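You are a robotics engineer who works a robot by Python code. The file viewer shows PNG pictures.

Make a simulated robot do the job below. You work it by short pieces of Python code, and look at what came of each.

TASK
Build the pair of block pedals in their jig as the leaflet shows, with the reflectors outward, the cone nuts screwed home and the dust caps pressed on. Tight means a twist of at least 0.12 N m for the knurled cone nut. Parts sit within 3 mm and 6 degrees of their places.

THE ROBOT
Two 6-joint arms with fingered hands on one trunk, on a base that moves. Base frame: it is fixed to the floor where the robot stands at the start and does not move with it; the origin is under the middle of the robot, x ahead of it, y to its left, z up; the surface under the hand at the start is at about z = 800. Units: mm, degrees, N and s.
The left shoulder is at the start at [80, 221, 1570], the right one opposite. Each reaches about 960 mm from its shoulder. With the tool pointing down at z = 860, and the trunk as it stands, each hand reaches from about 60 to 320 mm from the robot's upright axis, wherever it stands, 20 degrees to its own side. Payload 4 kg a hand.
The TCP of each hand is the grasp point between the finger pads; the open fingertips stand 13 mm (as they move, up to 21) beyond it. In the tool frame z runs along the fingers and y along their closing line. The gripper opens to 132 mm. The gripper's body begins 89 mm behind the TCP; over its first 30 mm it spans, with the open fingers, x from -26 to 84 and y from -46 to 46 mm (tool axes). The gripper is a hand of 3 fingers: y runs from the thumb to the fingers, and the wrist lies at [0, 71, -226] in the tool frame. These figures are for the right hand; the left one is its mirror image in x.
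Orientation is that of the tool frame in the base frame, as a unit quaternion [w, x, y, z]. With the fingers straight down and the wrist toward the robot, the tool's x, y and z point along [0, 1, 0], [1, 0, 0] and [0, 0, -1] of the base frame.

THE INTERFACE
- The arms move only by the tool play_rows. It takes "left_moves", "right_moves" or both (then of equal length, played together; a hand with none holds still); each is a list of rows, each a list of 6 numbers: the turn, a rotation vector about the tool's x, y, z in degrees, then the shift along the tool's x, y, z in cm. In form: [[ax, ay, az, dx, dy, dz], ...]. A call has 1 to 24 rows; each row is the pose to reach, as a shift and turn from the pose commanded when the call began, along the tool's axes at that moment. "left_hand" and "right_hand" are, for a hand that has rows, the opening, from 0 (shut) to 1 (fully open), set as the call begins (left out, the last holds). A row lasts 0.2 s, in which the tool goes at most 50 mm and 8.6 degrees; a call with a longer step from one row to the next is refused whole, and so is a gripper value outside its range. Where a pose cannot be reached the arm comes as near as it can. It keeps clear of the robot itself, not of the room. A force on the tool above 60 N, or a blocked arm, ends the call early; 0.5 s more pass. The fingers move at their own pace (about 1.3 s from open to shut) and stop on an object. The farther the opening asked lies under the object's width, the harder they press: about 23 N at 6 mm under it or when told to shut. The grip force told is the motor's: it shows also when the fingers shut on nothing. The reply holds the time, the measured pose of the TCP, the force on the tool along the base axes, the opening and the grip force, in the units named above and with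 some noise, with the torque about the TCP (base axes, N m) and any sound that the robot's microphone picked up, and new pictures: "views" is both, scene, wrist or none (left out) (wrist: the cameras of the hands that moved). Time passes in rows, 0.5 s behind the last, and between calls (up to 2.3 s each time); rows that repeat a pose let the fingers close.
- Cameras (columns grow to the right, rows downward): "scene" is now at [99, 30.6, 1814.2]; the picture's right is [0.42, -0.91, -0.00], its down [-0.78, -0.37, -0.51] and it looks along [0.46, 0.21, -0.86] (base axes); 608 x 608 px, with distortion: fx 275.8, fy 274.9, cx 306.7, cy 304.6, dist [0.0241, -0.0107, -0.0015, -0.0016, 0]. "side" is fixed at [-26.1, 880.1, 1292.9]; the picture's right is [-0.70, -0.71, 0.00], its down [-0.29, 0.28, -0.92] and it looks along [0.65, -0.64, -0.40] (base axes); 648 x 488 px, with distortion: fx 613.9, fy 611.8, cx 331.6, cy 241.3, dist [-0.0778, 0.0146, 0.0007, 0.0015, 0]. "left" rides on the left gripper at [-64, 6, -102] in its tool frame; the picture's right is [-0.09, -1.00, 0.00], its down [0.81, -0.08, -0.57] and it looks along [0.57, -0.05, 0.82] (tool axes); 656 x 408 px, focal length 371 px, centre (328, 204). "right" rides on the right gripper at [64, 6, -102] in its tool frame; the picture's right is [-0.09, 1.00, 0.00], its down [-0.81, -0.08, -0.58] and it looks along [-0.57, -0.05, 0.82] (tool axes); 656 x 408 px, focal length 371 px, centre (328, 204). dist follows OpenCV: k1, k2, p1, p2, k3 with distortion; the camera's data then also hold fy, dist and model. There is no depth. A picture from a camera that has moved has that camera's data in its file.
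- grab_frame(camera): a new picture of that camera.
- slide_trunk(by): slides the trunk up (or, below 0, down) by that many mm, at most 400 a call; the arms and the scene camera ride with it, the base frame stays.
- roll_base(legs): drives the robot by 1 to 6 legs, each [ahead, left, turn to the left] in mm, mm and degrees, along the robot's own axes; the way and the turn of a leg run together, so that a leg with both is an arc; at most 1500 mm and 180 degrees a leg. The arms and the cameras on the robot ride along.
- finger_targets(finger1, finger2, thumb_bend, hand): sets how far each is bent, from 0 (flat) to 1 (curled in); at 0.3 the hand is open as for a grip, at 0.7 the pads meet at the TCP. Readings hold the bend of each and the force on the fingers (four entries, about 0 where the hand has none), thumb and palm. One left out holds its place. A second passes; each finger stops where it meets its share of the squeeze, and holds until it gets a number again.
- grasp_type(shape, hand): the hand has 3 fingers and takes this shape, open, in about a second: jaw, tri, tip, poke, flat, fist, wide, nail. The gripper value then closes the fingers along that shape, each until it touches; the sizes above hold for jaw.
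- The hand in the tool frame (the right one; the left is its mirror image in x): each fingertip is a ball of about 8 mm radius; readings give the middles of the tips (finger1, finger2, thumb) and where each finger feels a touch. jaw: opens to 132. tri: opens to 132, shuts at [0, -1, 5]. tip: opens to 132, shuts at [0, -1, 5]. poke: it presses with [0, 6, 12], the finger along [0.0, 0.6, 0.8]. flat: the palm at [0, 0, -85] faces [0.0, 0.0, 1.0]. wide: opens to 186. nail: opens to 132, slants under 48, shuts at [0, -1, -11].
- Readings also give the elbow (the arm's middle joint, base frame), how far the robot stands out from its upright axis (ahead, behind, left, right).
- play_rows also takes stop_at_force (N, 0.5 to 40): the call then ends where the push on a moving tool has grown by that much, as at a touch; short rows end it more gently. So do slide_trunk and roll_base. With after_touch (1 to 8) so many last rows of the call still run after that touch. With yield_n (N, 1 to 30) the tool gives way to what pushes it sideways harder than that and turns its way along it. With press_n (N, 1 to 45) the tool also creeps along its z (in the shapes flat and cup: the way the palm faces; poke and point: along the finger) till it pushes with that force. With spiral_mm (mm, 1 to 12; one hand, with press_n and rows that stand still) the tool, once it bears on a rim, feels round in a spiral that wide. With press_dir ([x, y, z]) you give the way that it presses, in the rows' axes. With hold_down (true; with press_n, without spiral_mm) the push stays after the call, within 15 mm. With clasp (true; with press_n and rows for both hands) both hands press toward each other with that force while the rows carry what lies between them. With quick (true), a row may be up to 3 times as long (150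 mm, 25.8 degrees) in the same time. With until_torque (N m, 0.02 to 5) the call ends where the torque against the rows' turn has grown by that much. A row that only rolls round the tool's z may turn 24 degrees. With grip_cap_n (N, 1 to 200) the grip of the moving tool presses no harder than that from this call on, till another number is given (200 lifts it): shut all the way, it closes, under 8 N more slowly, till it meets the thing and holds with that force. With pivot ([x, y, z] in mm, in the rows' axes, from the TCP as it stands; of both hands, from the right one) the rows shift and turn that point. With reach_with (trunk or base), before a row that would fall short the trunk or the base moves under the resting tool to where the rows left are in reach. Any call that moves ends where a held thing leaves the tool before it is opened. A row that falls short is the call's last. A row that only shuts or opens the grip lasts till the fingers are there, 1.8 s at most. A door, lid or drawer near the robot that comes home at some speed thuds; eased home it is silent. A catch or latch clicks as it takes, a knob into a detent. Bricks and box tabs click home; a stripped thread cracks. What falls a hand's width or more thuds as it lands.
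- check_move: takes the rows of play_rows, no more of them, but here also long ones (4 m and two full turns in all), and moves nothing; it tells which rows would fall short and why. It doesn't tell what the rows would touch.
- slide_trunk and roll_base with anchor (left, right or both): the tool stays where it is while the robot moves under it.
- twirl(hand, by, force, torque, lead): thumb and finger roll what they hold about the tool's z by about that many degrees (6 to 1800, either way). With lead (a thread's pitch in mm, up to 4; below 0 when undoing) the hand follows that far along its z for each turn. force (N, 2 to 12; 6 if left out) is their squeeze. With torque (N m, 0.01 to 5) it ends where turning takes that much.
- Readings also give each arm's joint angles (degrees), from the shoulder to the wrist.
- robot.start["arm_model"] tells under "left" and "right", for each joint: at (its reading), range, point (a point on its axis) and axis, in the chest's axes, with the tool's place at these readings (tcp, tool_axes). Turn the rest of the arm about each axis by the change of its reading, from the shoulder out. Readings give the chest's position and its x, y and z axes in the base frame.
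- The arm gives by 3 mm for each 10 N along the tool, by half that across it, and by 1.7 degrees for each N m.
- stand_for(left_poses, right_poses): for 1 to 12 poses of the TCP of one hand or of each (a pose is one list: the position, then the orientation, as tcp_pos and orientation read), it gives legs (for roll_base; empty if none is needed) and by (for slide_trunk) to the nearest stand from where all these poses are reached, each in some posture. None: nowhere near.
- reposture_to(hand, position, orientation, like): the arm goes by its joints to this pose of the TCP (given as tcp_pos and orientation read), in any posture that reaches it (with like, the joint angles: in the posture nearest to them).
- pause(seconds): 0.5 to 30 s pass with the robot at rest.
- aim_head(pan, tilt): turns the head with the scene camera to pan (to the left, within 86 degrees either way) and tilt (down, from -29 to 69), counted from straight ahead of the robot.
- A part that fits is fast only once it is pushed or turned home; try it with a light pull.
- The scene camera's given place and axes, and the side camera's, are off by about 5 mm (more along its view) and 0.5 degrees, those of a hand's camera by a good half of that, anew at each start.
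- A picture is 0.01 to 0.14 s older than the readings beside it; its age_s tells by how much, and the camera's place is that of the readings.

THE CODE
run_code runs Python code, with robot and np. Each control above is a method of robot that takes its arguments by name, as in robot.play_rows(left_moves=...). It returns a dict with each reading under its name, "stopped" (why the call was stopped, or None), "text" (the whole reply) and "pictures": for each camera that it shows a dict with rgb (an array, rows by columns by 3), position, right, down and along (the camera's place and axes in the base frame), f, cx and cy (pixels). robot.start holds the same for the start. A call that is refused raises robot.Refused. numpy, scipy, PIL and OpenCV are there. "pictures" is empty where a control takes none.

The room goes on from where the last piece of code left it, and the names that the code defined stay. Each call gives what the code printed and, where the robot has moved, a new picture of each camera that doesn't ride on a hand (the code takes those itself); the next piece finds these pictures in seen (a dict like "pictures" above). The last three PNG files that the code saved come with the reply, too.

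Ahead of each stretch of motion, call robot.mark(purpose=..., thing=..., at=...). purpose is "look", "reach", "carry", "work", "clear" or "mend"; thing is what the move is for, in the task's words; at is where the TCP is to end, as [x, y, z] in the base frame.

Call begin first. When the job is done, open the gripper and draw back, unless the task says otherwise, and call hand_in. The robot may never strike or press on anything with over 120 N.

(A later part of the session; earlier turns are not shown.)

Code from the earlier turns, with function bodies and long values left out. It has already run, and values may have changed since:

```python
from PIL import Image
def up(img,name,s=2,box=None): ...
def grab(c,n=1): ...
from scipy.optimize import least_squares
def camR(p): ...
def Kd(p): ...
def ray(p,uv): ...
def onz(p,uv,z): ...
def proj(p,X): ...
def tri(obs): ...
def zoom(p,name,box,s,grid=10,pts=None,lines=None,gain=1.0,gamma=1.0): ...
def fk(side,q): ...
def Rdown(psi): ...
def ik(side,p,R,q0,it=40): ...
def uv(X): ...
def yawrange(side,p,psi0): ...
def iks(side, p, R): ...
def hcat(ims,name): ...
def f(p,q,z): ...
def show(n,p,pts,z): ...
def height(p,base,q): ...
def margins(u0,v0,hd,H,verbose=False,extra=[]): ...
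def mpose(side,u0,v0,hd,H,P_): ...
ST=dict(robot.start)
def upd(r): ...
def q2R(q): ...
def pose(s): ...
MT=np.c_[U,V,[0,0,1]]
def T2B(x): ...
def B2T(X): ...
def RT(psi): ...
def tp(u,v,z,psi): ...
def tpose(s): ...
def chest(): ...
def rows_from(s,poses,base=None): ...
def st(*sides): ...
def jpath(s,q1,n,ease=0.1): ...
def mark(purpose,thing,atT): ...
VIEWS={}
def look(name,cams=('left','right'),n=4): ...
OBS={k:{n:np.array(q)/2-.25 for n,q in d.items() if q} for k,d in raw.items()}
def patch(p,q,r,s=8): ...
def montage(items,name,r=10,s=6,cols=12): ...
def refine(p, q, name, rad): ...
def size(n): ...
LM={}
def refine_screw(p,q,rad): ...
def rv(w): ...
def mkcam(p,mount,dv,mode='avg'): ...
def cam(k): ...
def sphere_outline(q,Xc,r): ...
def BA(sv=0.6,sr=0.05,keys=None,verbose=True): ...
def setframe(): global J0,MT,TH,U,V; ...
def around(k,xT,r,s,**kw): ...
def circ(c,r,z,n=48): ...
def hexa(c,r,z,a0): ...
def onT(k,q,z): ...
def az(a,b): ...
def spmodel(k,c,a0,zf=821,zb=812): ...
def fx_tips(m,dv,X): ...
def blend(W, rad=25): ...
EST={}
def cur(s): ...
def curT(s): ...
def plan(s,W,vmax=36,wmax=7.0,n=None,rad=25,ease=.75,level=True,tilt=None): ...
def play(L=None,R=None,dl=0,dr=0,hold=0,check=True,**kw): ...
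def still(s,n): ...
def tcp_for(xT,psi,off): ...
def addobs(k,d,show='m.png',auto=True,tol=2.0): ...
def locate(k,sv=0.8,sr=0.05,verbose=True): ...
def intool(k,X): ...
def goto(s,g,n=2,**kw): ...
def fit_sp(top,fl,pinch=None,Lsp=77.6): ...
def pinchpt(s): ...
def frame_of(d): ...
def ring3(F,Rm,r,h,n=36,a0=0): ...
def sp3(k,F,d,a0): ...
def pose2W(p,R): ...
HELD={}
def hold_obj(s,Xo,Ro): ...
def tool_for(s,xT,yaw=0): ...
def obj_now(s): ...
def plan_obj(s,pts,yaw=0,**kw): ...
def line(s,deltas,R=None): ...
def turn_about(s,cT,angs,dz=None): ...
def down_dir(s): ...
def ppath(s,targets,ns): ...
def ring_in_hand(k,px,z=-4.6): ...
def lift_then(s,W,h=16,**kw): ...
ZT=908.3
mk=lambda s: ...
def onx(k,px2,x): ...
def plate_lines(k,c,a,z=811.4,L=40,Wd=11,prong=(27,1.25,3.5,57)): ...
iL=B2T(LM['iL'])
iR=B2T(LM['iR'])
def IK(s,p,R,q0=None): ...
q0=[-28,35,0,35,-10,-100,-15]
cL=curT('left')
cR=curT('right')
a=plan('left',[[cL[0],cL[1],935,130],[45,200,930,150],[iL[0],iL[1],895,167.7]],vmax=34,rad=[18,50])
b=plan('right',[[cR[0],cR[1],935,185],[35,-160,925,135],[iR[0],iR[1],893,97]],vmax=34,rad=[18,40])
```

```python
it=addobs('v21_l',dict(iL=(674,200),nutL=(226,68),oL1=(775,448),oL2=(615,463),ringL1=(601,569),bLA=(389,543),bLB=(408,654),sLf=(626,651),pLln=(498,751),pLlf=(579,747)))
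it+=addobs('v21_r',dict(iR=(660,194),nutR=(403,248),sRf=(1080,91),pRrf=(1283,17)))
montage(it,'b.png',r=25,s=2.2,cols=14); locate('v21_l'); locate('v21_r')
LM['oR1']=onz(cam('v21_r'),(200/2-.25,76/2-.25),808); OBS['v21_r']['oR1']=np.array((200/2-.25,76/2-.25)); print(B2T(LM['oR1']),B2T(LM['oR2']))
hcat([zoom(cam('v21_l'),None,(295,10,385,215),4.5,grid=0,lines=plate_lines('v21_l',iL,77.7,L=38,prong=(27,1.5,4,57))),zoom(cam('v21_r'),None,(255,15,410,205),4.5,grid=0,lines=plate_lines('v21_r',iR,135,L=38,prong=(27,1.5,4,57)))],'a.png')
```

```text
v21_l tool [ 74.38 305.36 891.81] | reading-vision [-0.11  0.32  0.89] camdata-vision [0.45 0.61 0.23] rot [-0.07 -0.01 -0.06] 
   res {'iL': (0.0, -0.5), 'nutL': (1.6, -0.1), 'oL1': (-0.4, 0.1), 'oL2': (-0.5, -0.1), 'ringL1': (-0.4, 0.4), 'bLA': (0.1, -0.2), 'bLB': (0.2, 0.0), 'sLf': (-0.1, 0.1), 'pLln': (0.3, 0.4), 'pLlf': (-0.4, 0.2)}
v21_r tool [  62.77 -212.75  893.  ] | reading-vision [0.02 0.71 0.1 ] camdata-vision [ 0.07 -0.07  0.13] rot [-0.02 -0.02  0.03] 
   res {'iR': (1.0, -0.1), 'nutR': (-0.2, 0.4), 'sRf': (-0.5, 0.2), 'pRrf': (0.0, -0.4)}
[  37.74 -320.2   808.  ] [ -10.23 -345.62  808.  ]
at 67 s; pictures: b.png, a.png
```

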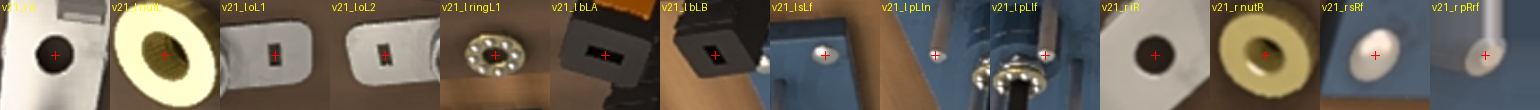

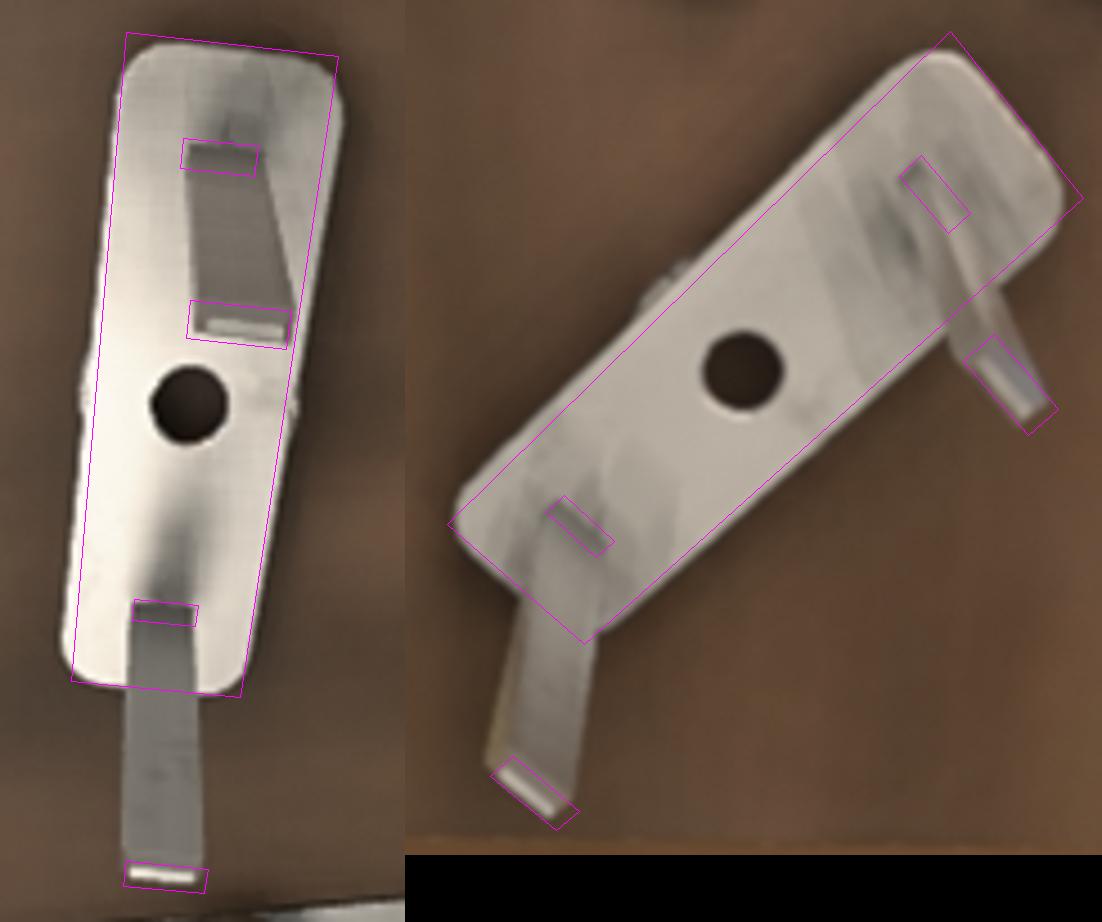

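```python
gL=tcp_for([iL[0],iL[1],821.5],168.2,[0,-.5,0]); gR=tcp_for([iR[0],iR[1],821.5],45,[0,-.5,0])
a=plan('left',[gL+[0,0,40,0],gL],vmax=14)
b=plan('right',[[gR[0],gR[1],862,80],[gR[0],gR[1],843,61],[gR[0],gR[1],828,47],gR],vmax=14,rad=5)
print(len(a),len(b))
mark('reach','pronged inner plates',gL)
play(a,b,dl=len(b)-len(a),left_hand=0.33,right_hand=0.36); st()
play(still('left',3),still('right',3),press_n=2); st()
print(ST.get('left_touch'),ST.get('right_touch'))
look('v22')
up(VIEWS['v22_l']['rgb'],'a.png',1.5); up(VIEWS['v22_r']['rgb'],'b.png',1.5)
```

```text
8 11
left T [ 76.68 304.54 823.6 ] psi 168.0 tilt [-0.06  0.1 ] F [ 0.1  -0.02 -0.2 ] Tq [ 0.01 -0.   -0.01] gap 43.0 gf 0.0 
   tips [[-12.1, 30.2, 4.8], [12.5, 29.8, 5.4], [-0.3, -31.1, 4.9]] ff [0.0, 0.1, 0.0, 0.0, 0.0, 0.0] q [ 38.  22.  57.  38. -58. 112.]
right T [  62.39 -212.46  821.9 ] psi 44.8 tilt [-0.21 -0.15] F [-0.04 -0.2   0.3 ] Tq [0.   0.   0.03] gap 46.6 gf 0.1 
   tips [[12.1, 31.7, 4.7], [-12.3, 32.0, 5.0], [-0.7, -31.8, 4.0]] ff [0.1, 0.1, 0.1, 0.1, 0.0, 0.0] q [ -30.   33.   38.   -8. -110.  -12.]
t 70.3 stopped None
left T [ 76.68 303.62 821.3 ] psi 168.0 tilt [-0.06  0.1 ] F [ 0.05 -0.22  1.5 ] Tq [ 0.02 -0.04 -0.01] gap 43.0 gf 0.1 
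   tips [[-12.1, 30.2, 4.8], [12.5, 29.8, 5.4], [-0.3, -31.1, 4.9]] ff [0.1, 0.0, 0.1, 0.1, 0.7, 0.0] q [ 38.  22.  56.  38. -57. 111.]
right T [  63.68 -212.64  820.8 ] psi 45.0 tilt [0. 0.] F [-0.25  0.26  3.4 ] Tq [ 0.03 -0.05 -0.03] gap 46.6 gf 0.1 
   tips [[12.1, 31.7, 4.7], [-12.3, 32.0, 5.0], [-0.7, -31.8, 4.0]] ff [0.8, 1.3, 0.1, 0.1, 0.6, 0.0] q [ -30.   33.   38.   -8. -109.  -12.]
t 71.5 stopped None
[None, None, [2.3, -32.6, 14.9]] [[11.9, 32.6, 15.5], [-11.0, 32.8, 15.6], [0.2, -35.3, 14.5]]
at 72 s; pictures: scene, side, a.png, b.png
```

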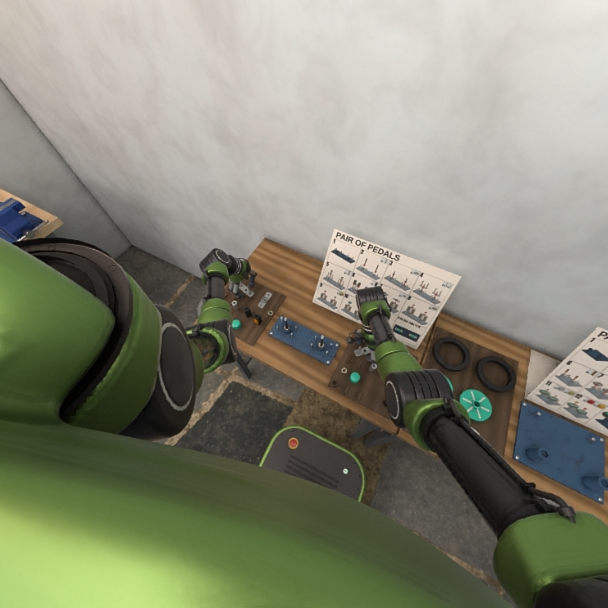

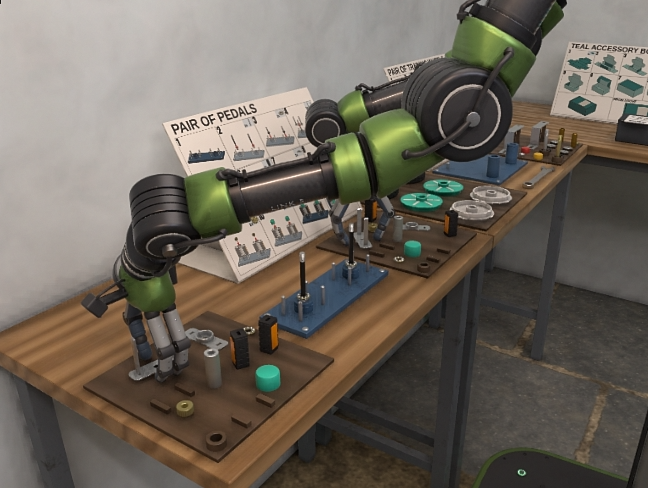

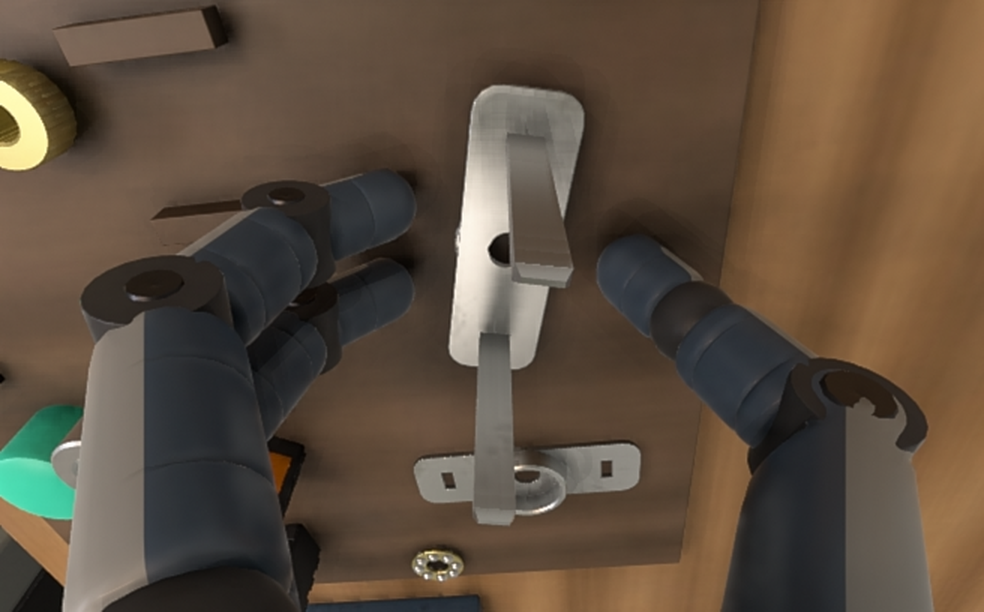

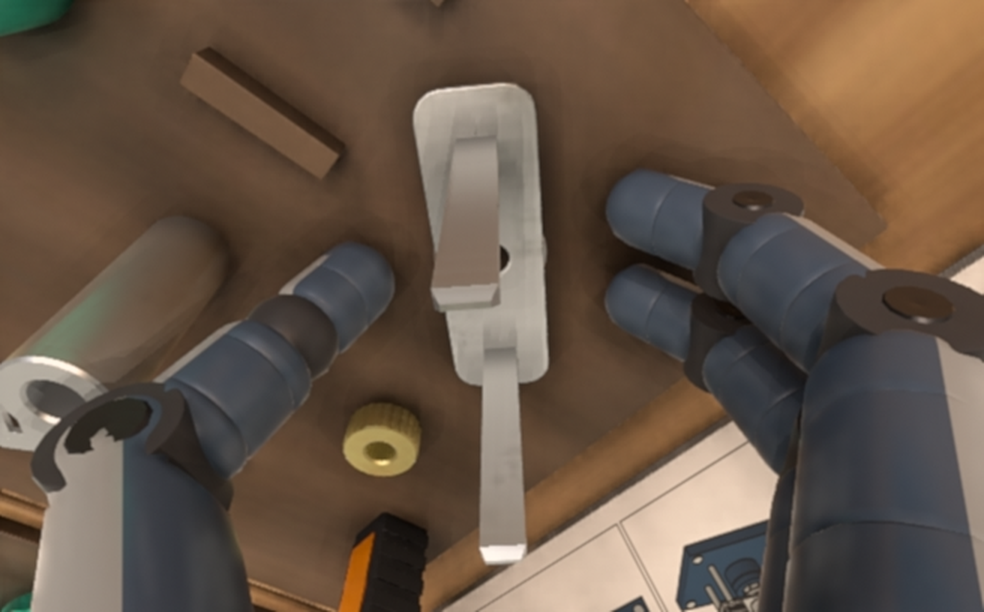

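```python
mark('reach','pronged inner plates',curT('left'))
play(still('left',5),still('right',5),press_n=2,left_hand=0,right_hand=0,grip_cap_n=9); st()
print(ST.get('left_touch'),ST.get('right_touch'))
look('v23')
hcat([zoom(VIEWS[k],None,(230,40,430,390),3,grid=10,gamma=0.8) for k in('v23_l','v23_r')],'a.png')
```

```text
left T [ 75.3  303.41 821.7 ] psi 168.0 tilt [0.03 0.16] F [-0.1   0.02  5.2 ] Tq [0.   0.01 0.  ] gap 17.4 gf 4.4 
   tips [[-12.0, 14.4, 3.8], [11.6, 15.0, 3.6], [0.2, -12.8, 2.6]] ff [1.9, 2.3, 0.0, 0.0, 2.7, 0.1] q [ 39.  22.  56.  38. -58. 111.]
right T [  62.67 -213.04  822.2 ] psi 45.0 tilt [0. 0.] F [-0.09 -0.39  3.1 ] Tq [-0.01 -0.03 -0.01] gap 14.3 gf 9.4 
   tips [[12.1, 13.8, 3.7], [-12.0, 13.4, 4.4], [-0.1, -12.3, 2.2]] ff [3.3, 3.1, 0.1, 0.1, 4.7, 0.0] q [ -30.   32.   39.   -8. -110.  -13.]
t 75.0 stopped None
[[-10.9, 10.7, 11.4], [11.8, 12.4, 11.1], [-0.5, -13.1, 11.8]] [[11.3, 12.3, 11.5], [-12.2, 12.3, 12.0], [-0.1, -11.7, 13.1]]
at 75 s; pictures: scene, side, a.png
```

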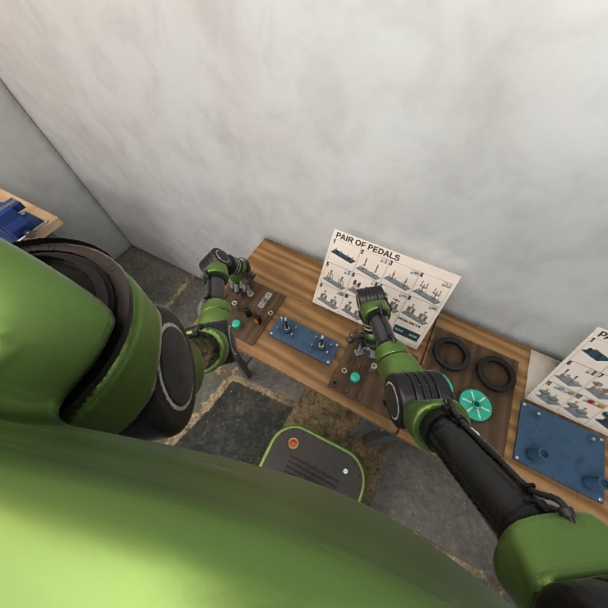

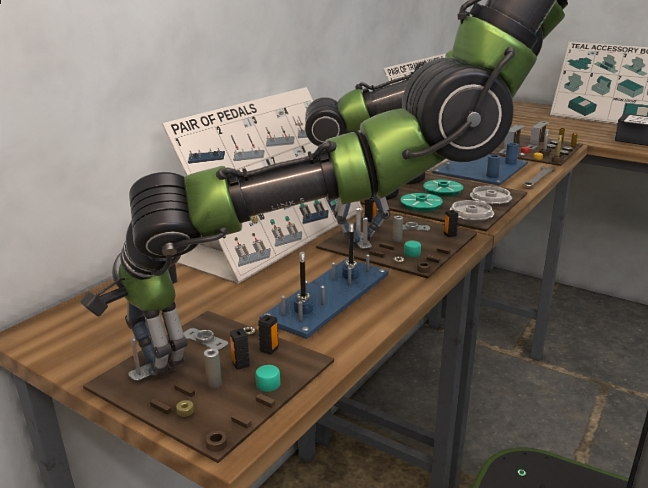

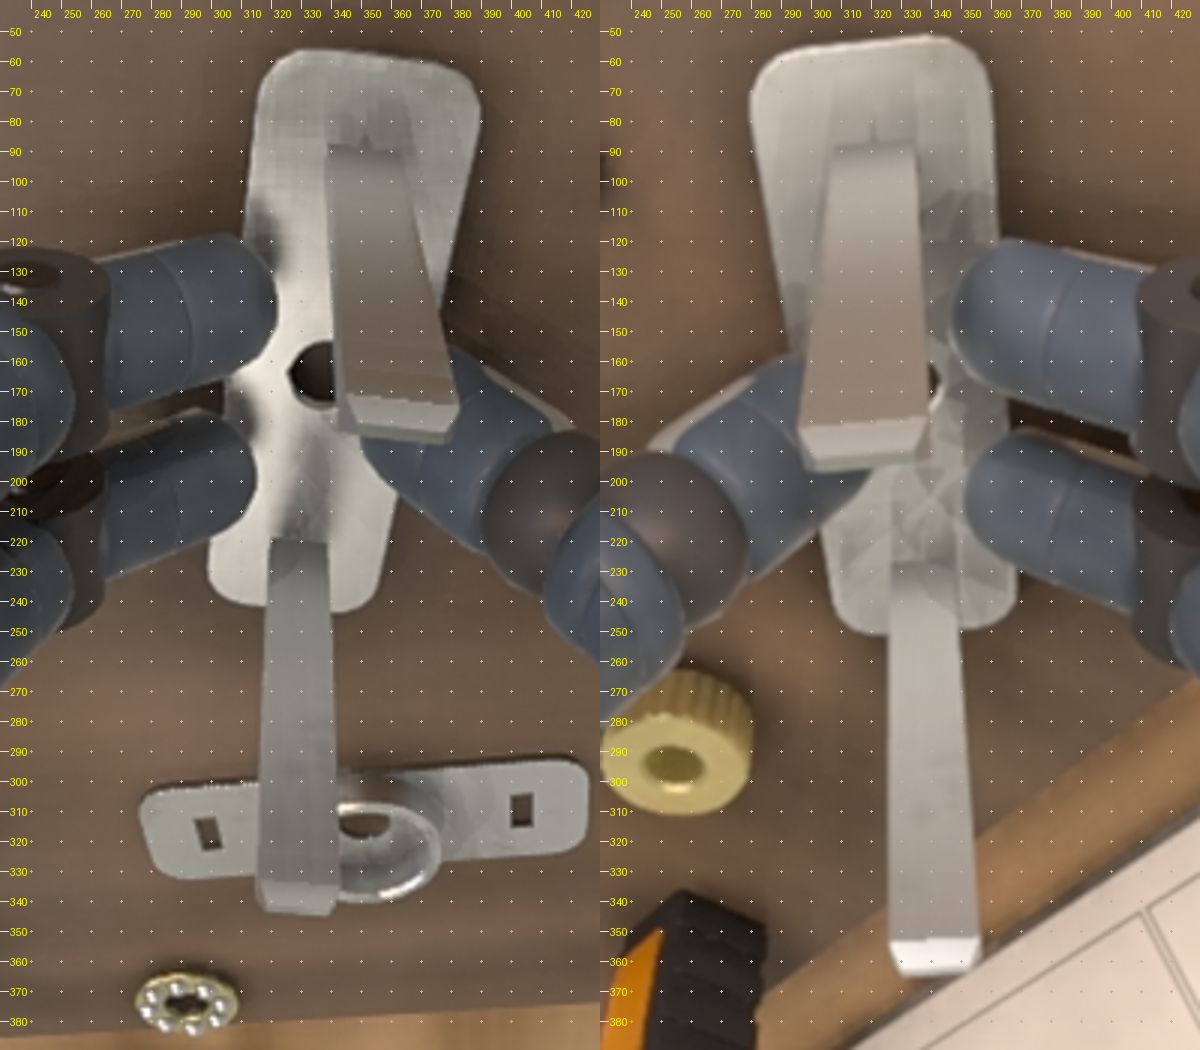

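```python
mark('carry','pronged inner plates',curT('left')+[0,0,10,0])
play(line('left',[(0,0,3),(0,0,7),(0,0,10)]),line('right',[(0,0,3),(0,0,7),(0,0,10)])); st()
print(ST.get('left_touch'),ST.get('right_touch'))
look('v24',('left','right','side'))
hcat([zoom(VIEWS[k],None,(230,40,430,390),3,grid=10,gamma=0.8) for k in('v24_l','v24_r')],'a.png')
zoom(VIEWS['v24_side'],'b.png',(100,290,220,400),7,grid=10)
```

```text
left T [ 74.98 303.79 830.1 ] psi 168.0 tilt [-0.06  0.1 ] F [-0.29  0.06 -0.6 ] Tq [ 0.03  0.   -0.01] gap 14.5 gf 8.7 
   tips [[-12.0, 14.4, 3.8], [11.0, 14.3, 4.9], [0.0, -12.2, 1.4]] ff [2.0, 2.0, 0.1, 0.1, 3.8, 0.0] q [ 38.  21.  59.  37. -59. 113.]
right T [  62.42 -212.78  834.1 ] psi 45.0 tilt [-0.05 -0.1 ] F [-0.16  0.65  0.1 ] Tq [-0.01  0.01 -0.02] gap 13.8 gf 9.1 
   tips [[12.1, 13.8, 3.7], [-12.0, 13.4, 4.4], [0.0, -10.8, 3.2]] ff [2.3, 2.3, 0.1, 0.1, 4.4, 0.1] q [ -30.   31.   43.   -9. -113.  -13.]
t 76.0 stopped None
[[-9.8, 12.0, 12.8], [13.2, 12.1, 12.6], [-2.2, -11.6, 13.5]] [[12.1, 11.3, 12.8], [-12.1, 12.1, 13.0], [-0.2, -12.1, 12.8]]
at 76 s; pictures: scene, side, a.png, b.png
```

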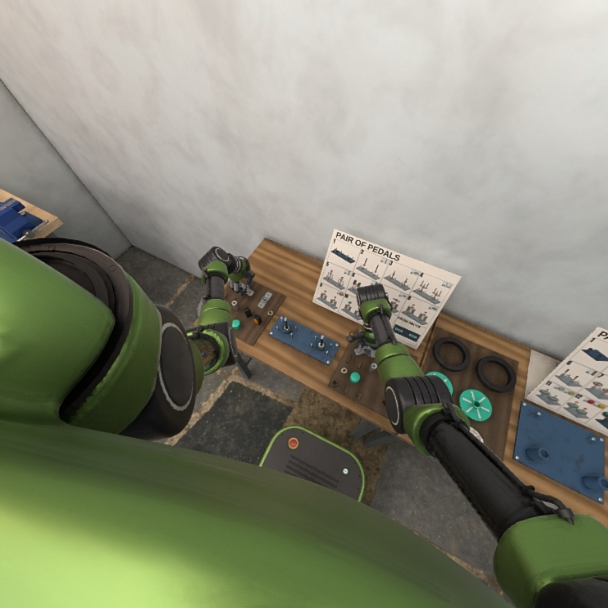

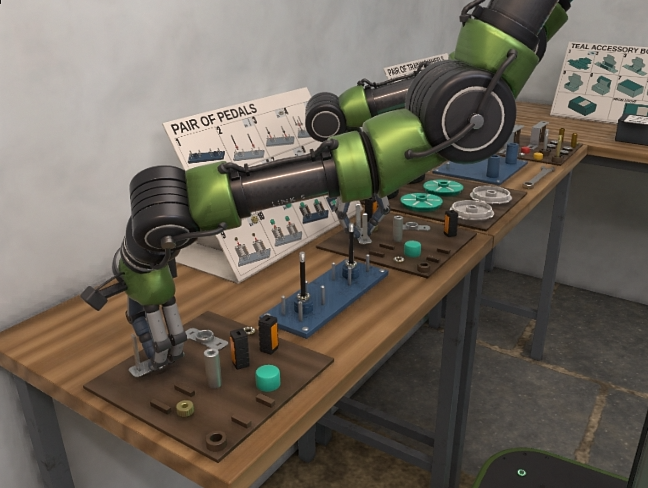

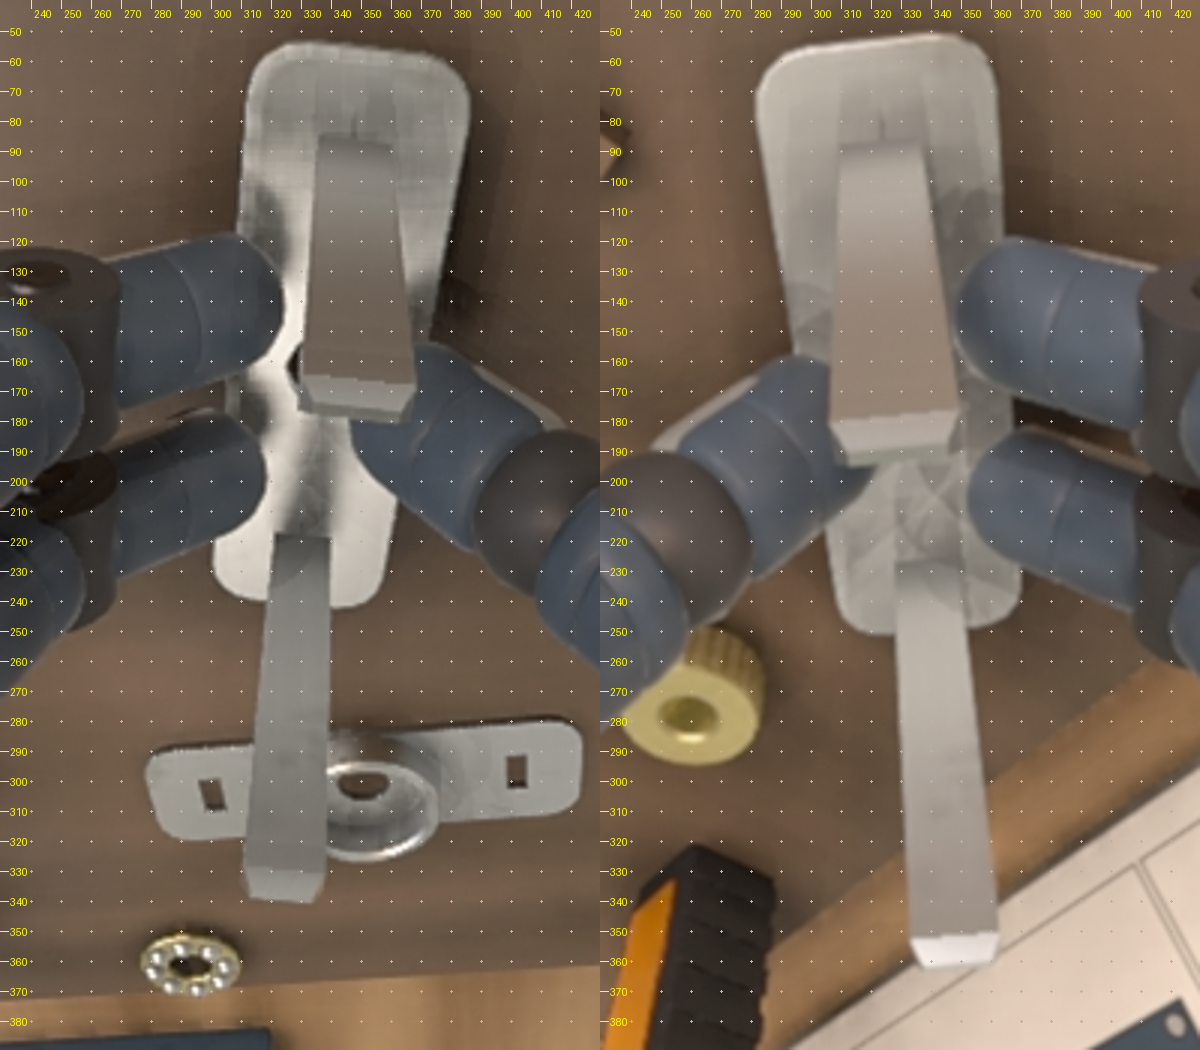

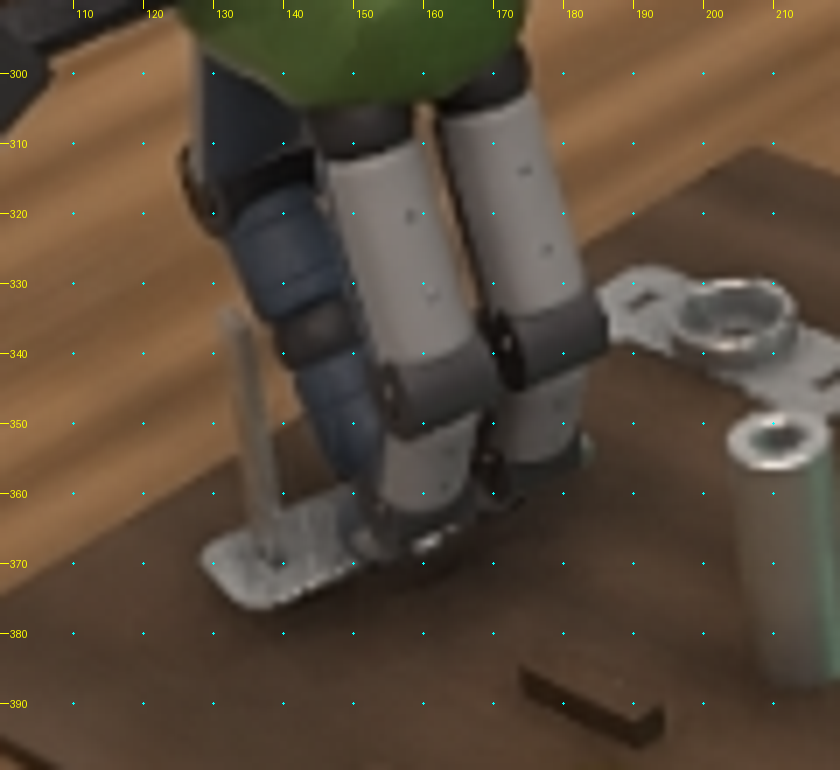

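```python
def tiles(k,boxes,s,name,**kw): return hcat([zoom(VIEWS[k] if not isinstance(k,dict) else k,None,b,s,**kw) for b in boxes],name)
def vcat(ims,name):
    W=max(i.width for i in ims); o=Image.new('RGB',(W,sum(i.height for i in ims))); y=0
    for i in ims: o.paste(i,(0,y)); y+=i.height
    o.save(name); return o
def row(k,cs,r=(25,17),s=7.5,**kw): 
    ims=[zoom(VIEWS[k],None,(c[0]-r[0],c[1]-r[1],c[0]+r[0],c[1]+r[1]),s,grid=5,**kw) for c in cs]
    o=Image.new('RGB',(sum(i.width for i in ims),ims[0].height)); x=0
    for i in ims: o.paste(i,(x,0)); x+=i.width
    return o
vcat([row('v22_l',[(351,90),(362,180),(330,223),(329,340)]),row('v24_l',[(347,86),(349,170),(331,218),(325,333)]),row('v22_r',[(315,93),(311,195),(334,233),(335,366)]),row('v24_r',[(323,88),(327,185),(340,227),(348,356)])],'a.png')
```

```text
at 76 s; pictures: a.png
```

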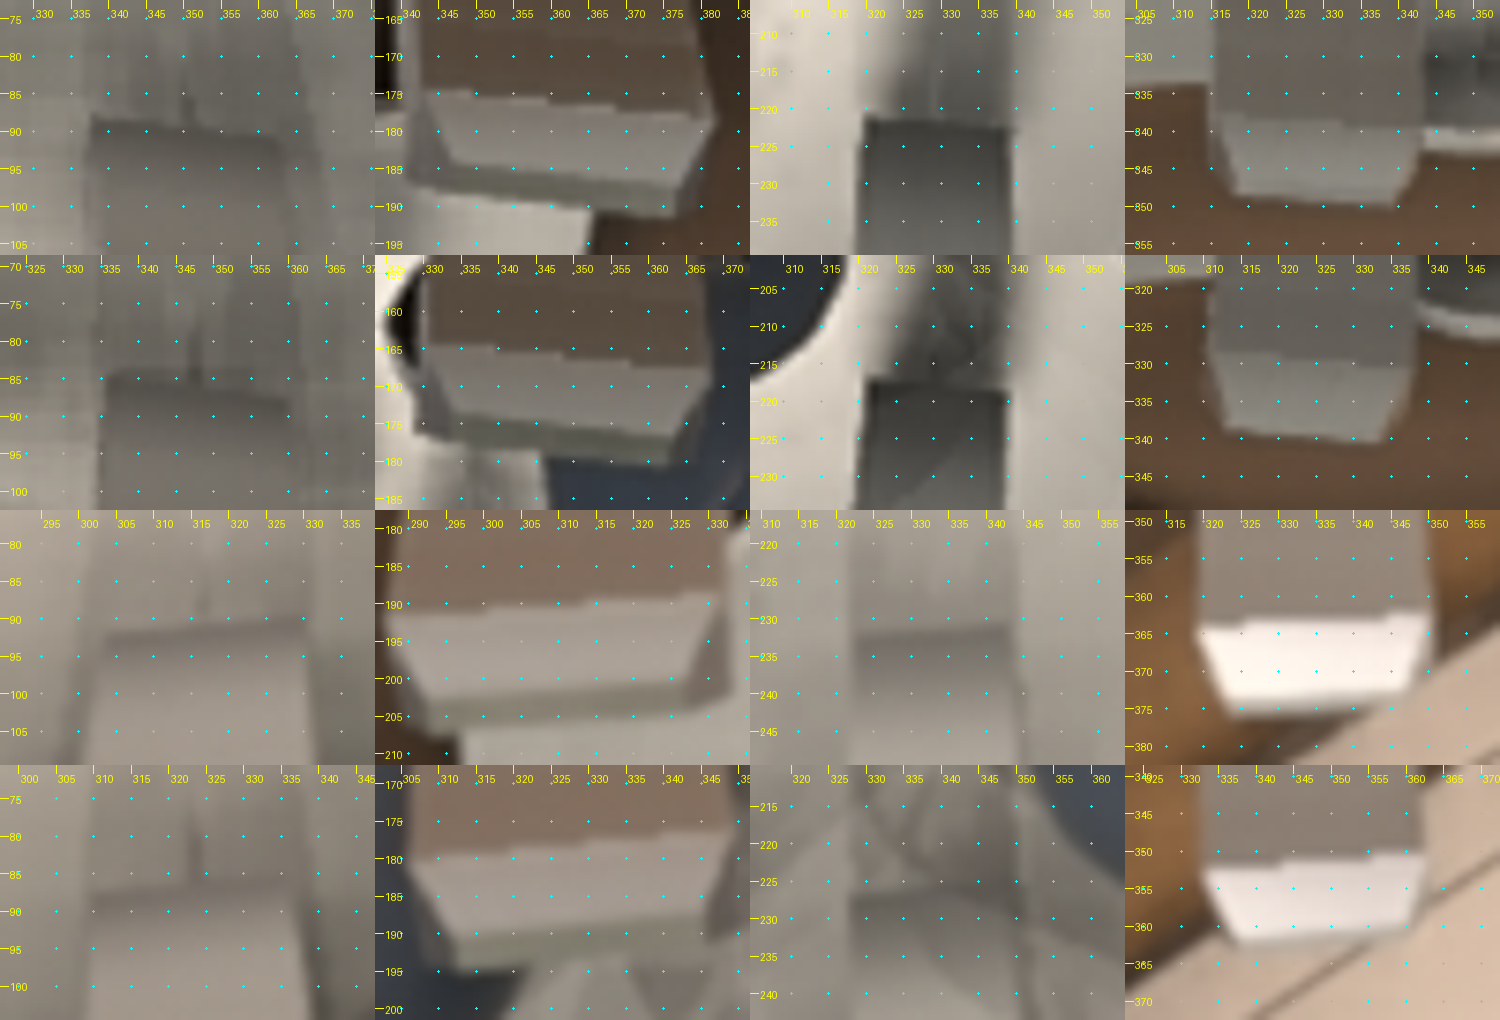

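```python
KP={'v22_l':[(337.5,87.8),(363,90.7),(342.8,174.3),(381.3,178),(319.7,221),(339.5,222.5),(315.3,337.5),(342.8,339.7)],
'v24_l':[(335.3,84.3),(360,87),(330.5,164),(368,167.5),(321,217),(339.5,218.5),(310.8,328.5),(337.7,330.5)],
'v22_r':[(303,92),(330.3,89.8),(287,191.5),(331.5,188.3),(322,232.3),(343.3,230.8),(319,364),(350.3,362)],
'v24_r':[(309,87.5),(336.7,85.3),(305.5,180),(349,176.3),(327.7,227),(349.3,225.5),(333,352),(362.7,350.2)]}
def kpmodel(t,w,Hc):
    # object frame: +y toward the camera, z up, x = y cross z ; image-left is ... set by sign below
    return np.array([(sx*w,y,h) for y,h in((27+t,0),(27+t,Hc),(-27+t,0),(-27+t,Hc)) for sx in(-1,1)],float)
def objR(yaw,tl=(0,0)): return MT@rv(np.radians([tl[0],tl[1],0]))@rv([0,0,np.radians(yaw)])
OBS['v22_l']={}; OBS['v22_r']={}
addobs('v22_l',dict(oL1=(606/.75,468/.75),oL2=(448/.75,480/.75),ringL1=(437/.75,565/.75))); locate('v22_l')
addobs('v22_r',dict(nutR=(381/.75,452/.75))); locate('v22_r')
def res(x):
    t,w,Hc,z0=x[:4]; M=kpmodel(t,w,Hc); e=[]
    for k,c,i in(('v22_l',iL,4),('v22_r',iR,7)):
        Ro=objR(x[i+2]); X_=T2B([c[0]+x[i],c[1]+x[i+1],z0])+M@Ro.T
        e+=list((proj(cam(k),X_)-KP[k]).ravel()/.4)+list(x[i:i+2]/.6)
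    return np.r_[e,(t-1.3)/.3]
s=least_squares(res,[1.3,4,54,811.4,0,0,-12,0,0,45]); print(s.x,np.abs(s.fun).max(),np.sqrt(np.mean(s.fun**2)))
PM=kpmodel(*s.x[:3]); ZPL=s.x[3]
def fit_plate(k,kp,yaw0,idx=range(8)):
    q=cam(k); t,R=q['tool']; idx=list(idx)
    def res(x): return (proj(q,t+x[:3]+PM[idx]@objR(x[3],x[4:]).T)-np.array(kp)).ravel()/.4
    s=least_squares(res,[0,0,-11,yaw0,0,0]); Xo=t+s.x[:3]; Ro=objR(s.x[3],s.x[4:])
    print(k,'T',B2T(Xo),'yaw,tilt',s.x[3:],'in tool',R.T@(Xo-t),'rms',np.sqrt(np.mean(s.fun**2)))
    return R.T@(Xo-t),R.T@Ro
fit_plate('v22_l',KP['v22_l'],-12); fit_plate('v22_r',KP['v22_r'],45)
HELD['left']=fit_plate('v24_l',KP['v24_l'],-12); HELD['right']=fit_plate('v24_r',KP['v24_r'],45)
```

```text
v22_l tool [ 74.36 304.35 820.46] | reading-vision [ 2.32 -0.74  0.84] camdata-vision [-0.02  0.06 -0.6 ] rot [ 0.   -0.   -0.01] 
   res {'oL1': (0.0, 0.1), 'oL2': (-0.1, -0.1), 'ringL1': (0.0, 0.0)}
v22_r tool [  64.03 -211.87  820.05] | reading-vision [-0.35 -0.77  0.75] camdata-vision [-0.16 -0.72  0.54] rot [0. 0. 0.] 
   res {'nutR': (0.1, -0.1)}
[  1.12   4.    53.93 811.66  -0.27   0.   -13.36   0.27  -0.67  44.69] 1.3790824419498904 0.7608536257433183
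v22_l T [ 75.29 304.48 811.94] yaw,tilt [-13.34   0.09  -0.04] in tool [-0.29 -0.89  8.52] rms 0.6325231879421296
v22_r T [  62.46 -213.28  811.45] yaw,tilt [44.7  -0.05 -0.03] in tool [ 0.12 -2.11  8.59] rms 0.5087837102815261
v24_l T [ 75.46 303.76 818.42] yaw,tilt [-12.23  -0.71  -1.78] in tool [-0.42 -0.66 11.24] rms 0.8532905779224087
v24_r T [  62.3  -212.51  822.11] yaw,tilt [45.05 -1.25  0.85] in tool [ 0.24 -0.04 11.64] rms 1.0520290812550146
at 76 s; pictures: none, as the robot has not moved
```

```python
cL=curT('left'); cR=curT('right')
ZH=ZT+4+5.2
wL,tL=pose2W(*tool_for('left',(0,70,ZH),0)); wR,tR=pose2W(*tool_for('right',(0,-70,ZH),180)); print(wL,tL,wR,tR)
a=plan('left',[[cL[0],cL[1]-5,935,170],wL+[0,0,12,0],wL],vmax=22,rad=[45,10],tilt=tL)
b=plan('right',[[cR[0],cR[1],845,62],[cR[0],cR[1],865,82],[cR[0]-3,cR[1]+5,915,125],[25,-125,942,165],wR+[0,0,12,0],wR],vmax=22,wmax=7.5,rad=[5,10,20,20,8],tilt=tR)
print(len(a),len(b))
print(robot.check_move(left_moves=rows_from('left',a+[a[-1]]*(len(b)-len(a))),right_moves=rows_from('right',b))['text'])
```

```text
[ -0.29  69.5  928.75 180.25] [ 0.4   1.88 -0.01] [  0.26 -69.72 929.14 179.87] [-0.19  1.51  0.  ]
19 22
every row is in reach
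left fingertips at the last pose, as now bent (base frame): [[589.0, 338.0, 926.0], [595.0, 315.0, 926.0], [617.0, 332.0, 927.0]]
right fingertips at the last pose, as now bent (base frame): [[625.0, 180.0, 925.0], [620.0, 204.0, 925.0], [647.0, 197.0, 925.0]]
at 76 s; pictures: scene, side
```

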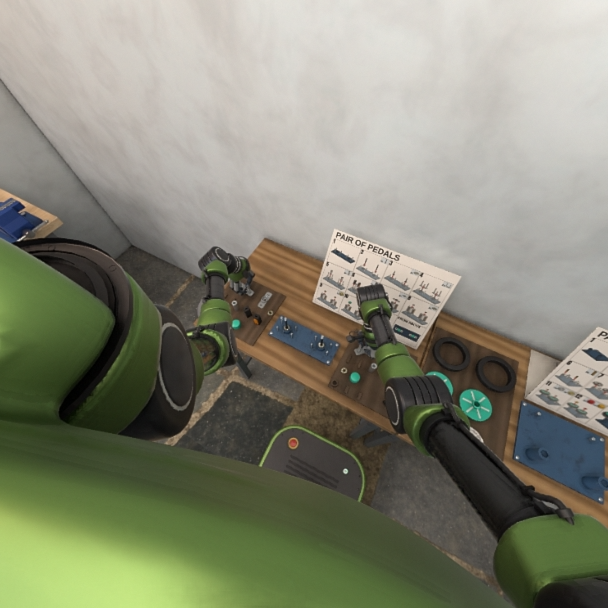

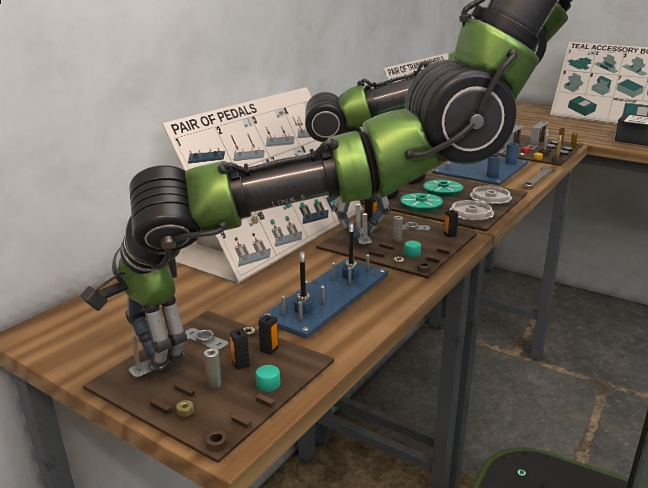

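```python
mark('carry','pronged inner plates',wL)
play(a,b,hold=1,check=False); st()
print(ST.get('left_touch'),ST.get('right_touch'))
look('v25',('left','right','side'))
up(VIEWS['v25_l']['rgb'],'a.png',2); up(VIEWS['v25_r']['rgb'],'b.png',2)
zoom(VIEWS['v25_side'],'c.png',(265,170,395,320),7,grid=10)
```

```text
>> ['right hand out of reach, approached as far as the arm can: row 4 (row 4: joint 5 at its end (1 is at the shoulder); short by 6.0 mm and 4.0 degrees)']
left T [ 73.98 301.55 886.6 ] psi 168.8 tilt [0.1  0.06] F [ 0.24  0.15 -0.5 ] Tq [-0.03 -0.03  0.02] gap 14.4 gf 9.3 
   tips [[-12.0, 14.4, 3.8], [11.0, 14.3, 4.9], [0.0, -12.2, 1.4]] ff [1.9, 1.9, 0.1, 0.0, 3.8, 0.0] q [ 38.  18.  72.  34. -67. 120.]
right T [  63.34 -211.85  852.8 ] psi 60.2 tilt [-0.23 -0.28] F [-1.31  0.08 -1.9 ] Tq [0.05 0.03 0.01] gap 13.8 gf 9.4 
   tips [[12.1, 13.8, 3.7], [-12.0, 13.4, 4.4], [0.0, -10.8, 3.2]] ff [2.3, 2.3, 0.0, 0.1, 4.2, 0.0] q [ -31.   28.   51.  -18. -116.  -28.]
t 77.4 stopped None
[[-10.1, 12.5, 13.1], [13.3, 12.3, 12.8], [-0.9, -12.4, 12.9]] [[11.8, 12.0, 13.3], [-12.1, 11.7, 12.5], [0.6, -12.8, 12.9]]
at 77 s; pictures: scene, side, a.png, b.png, c.png
```

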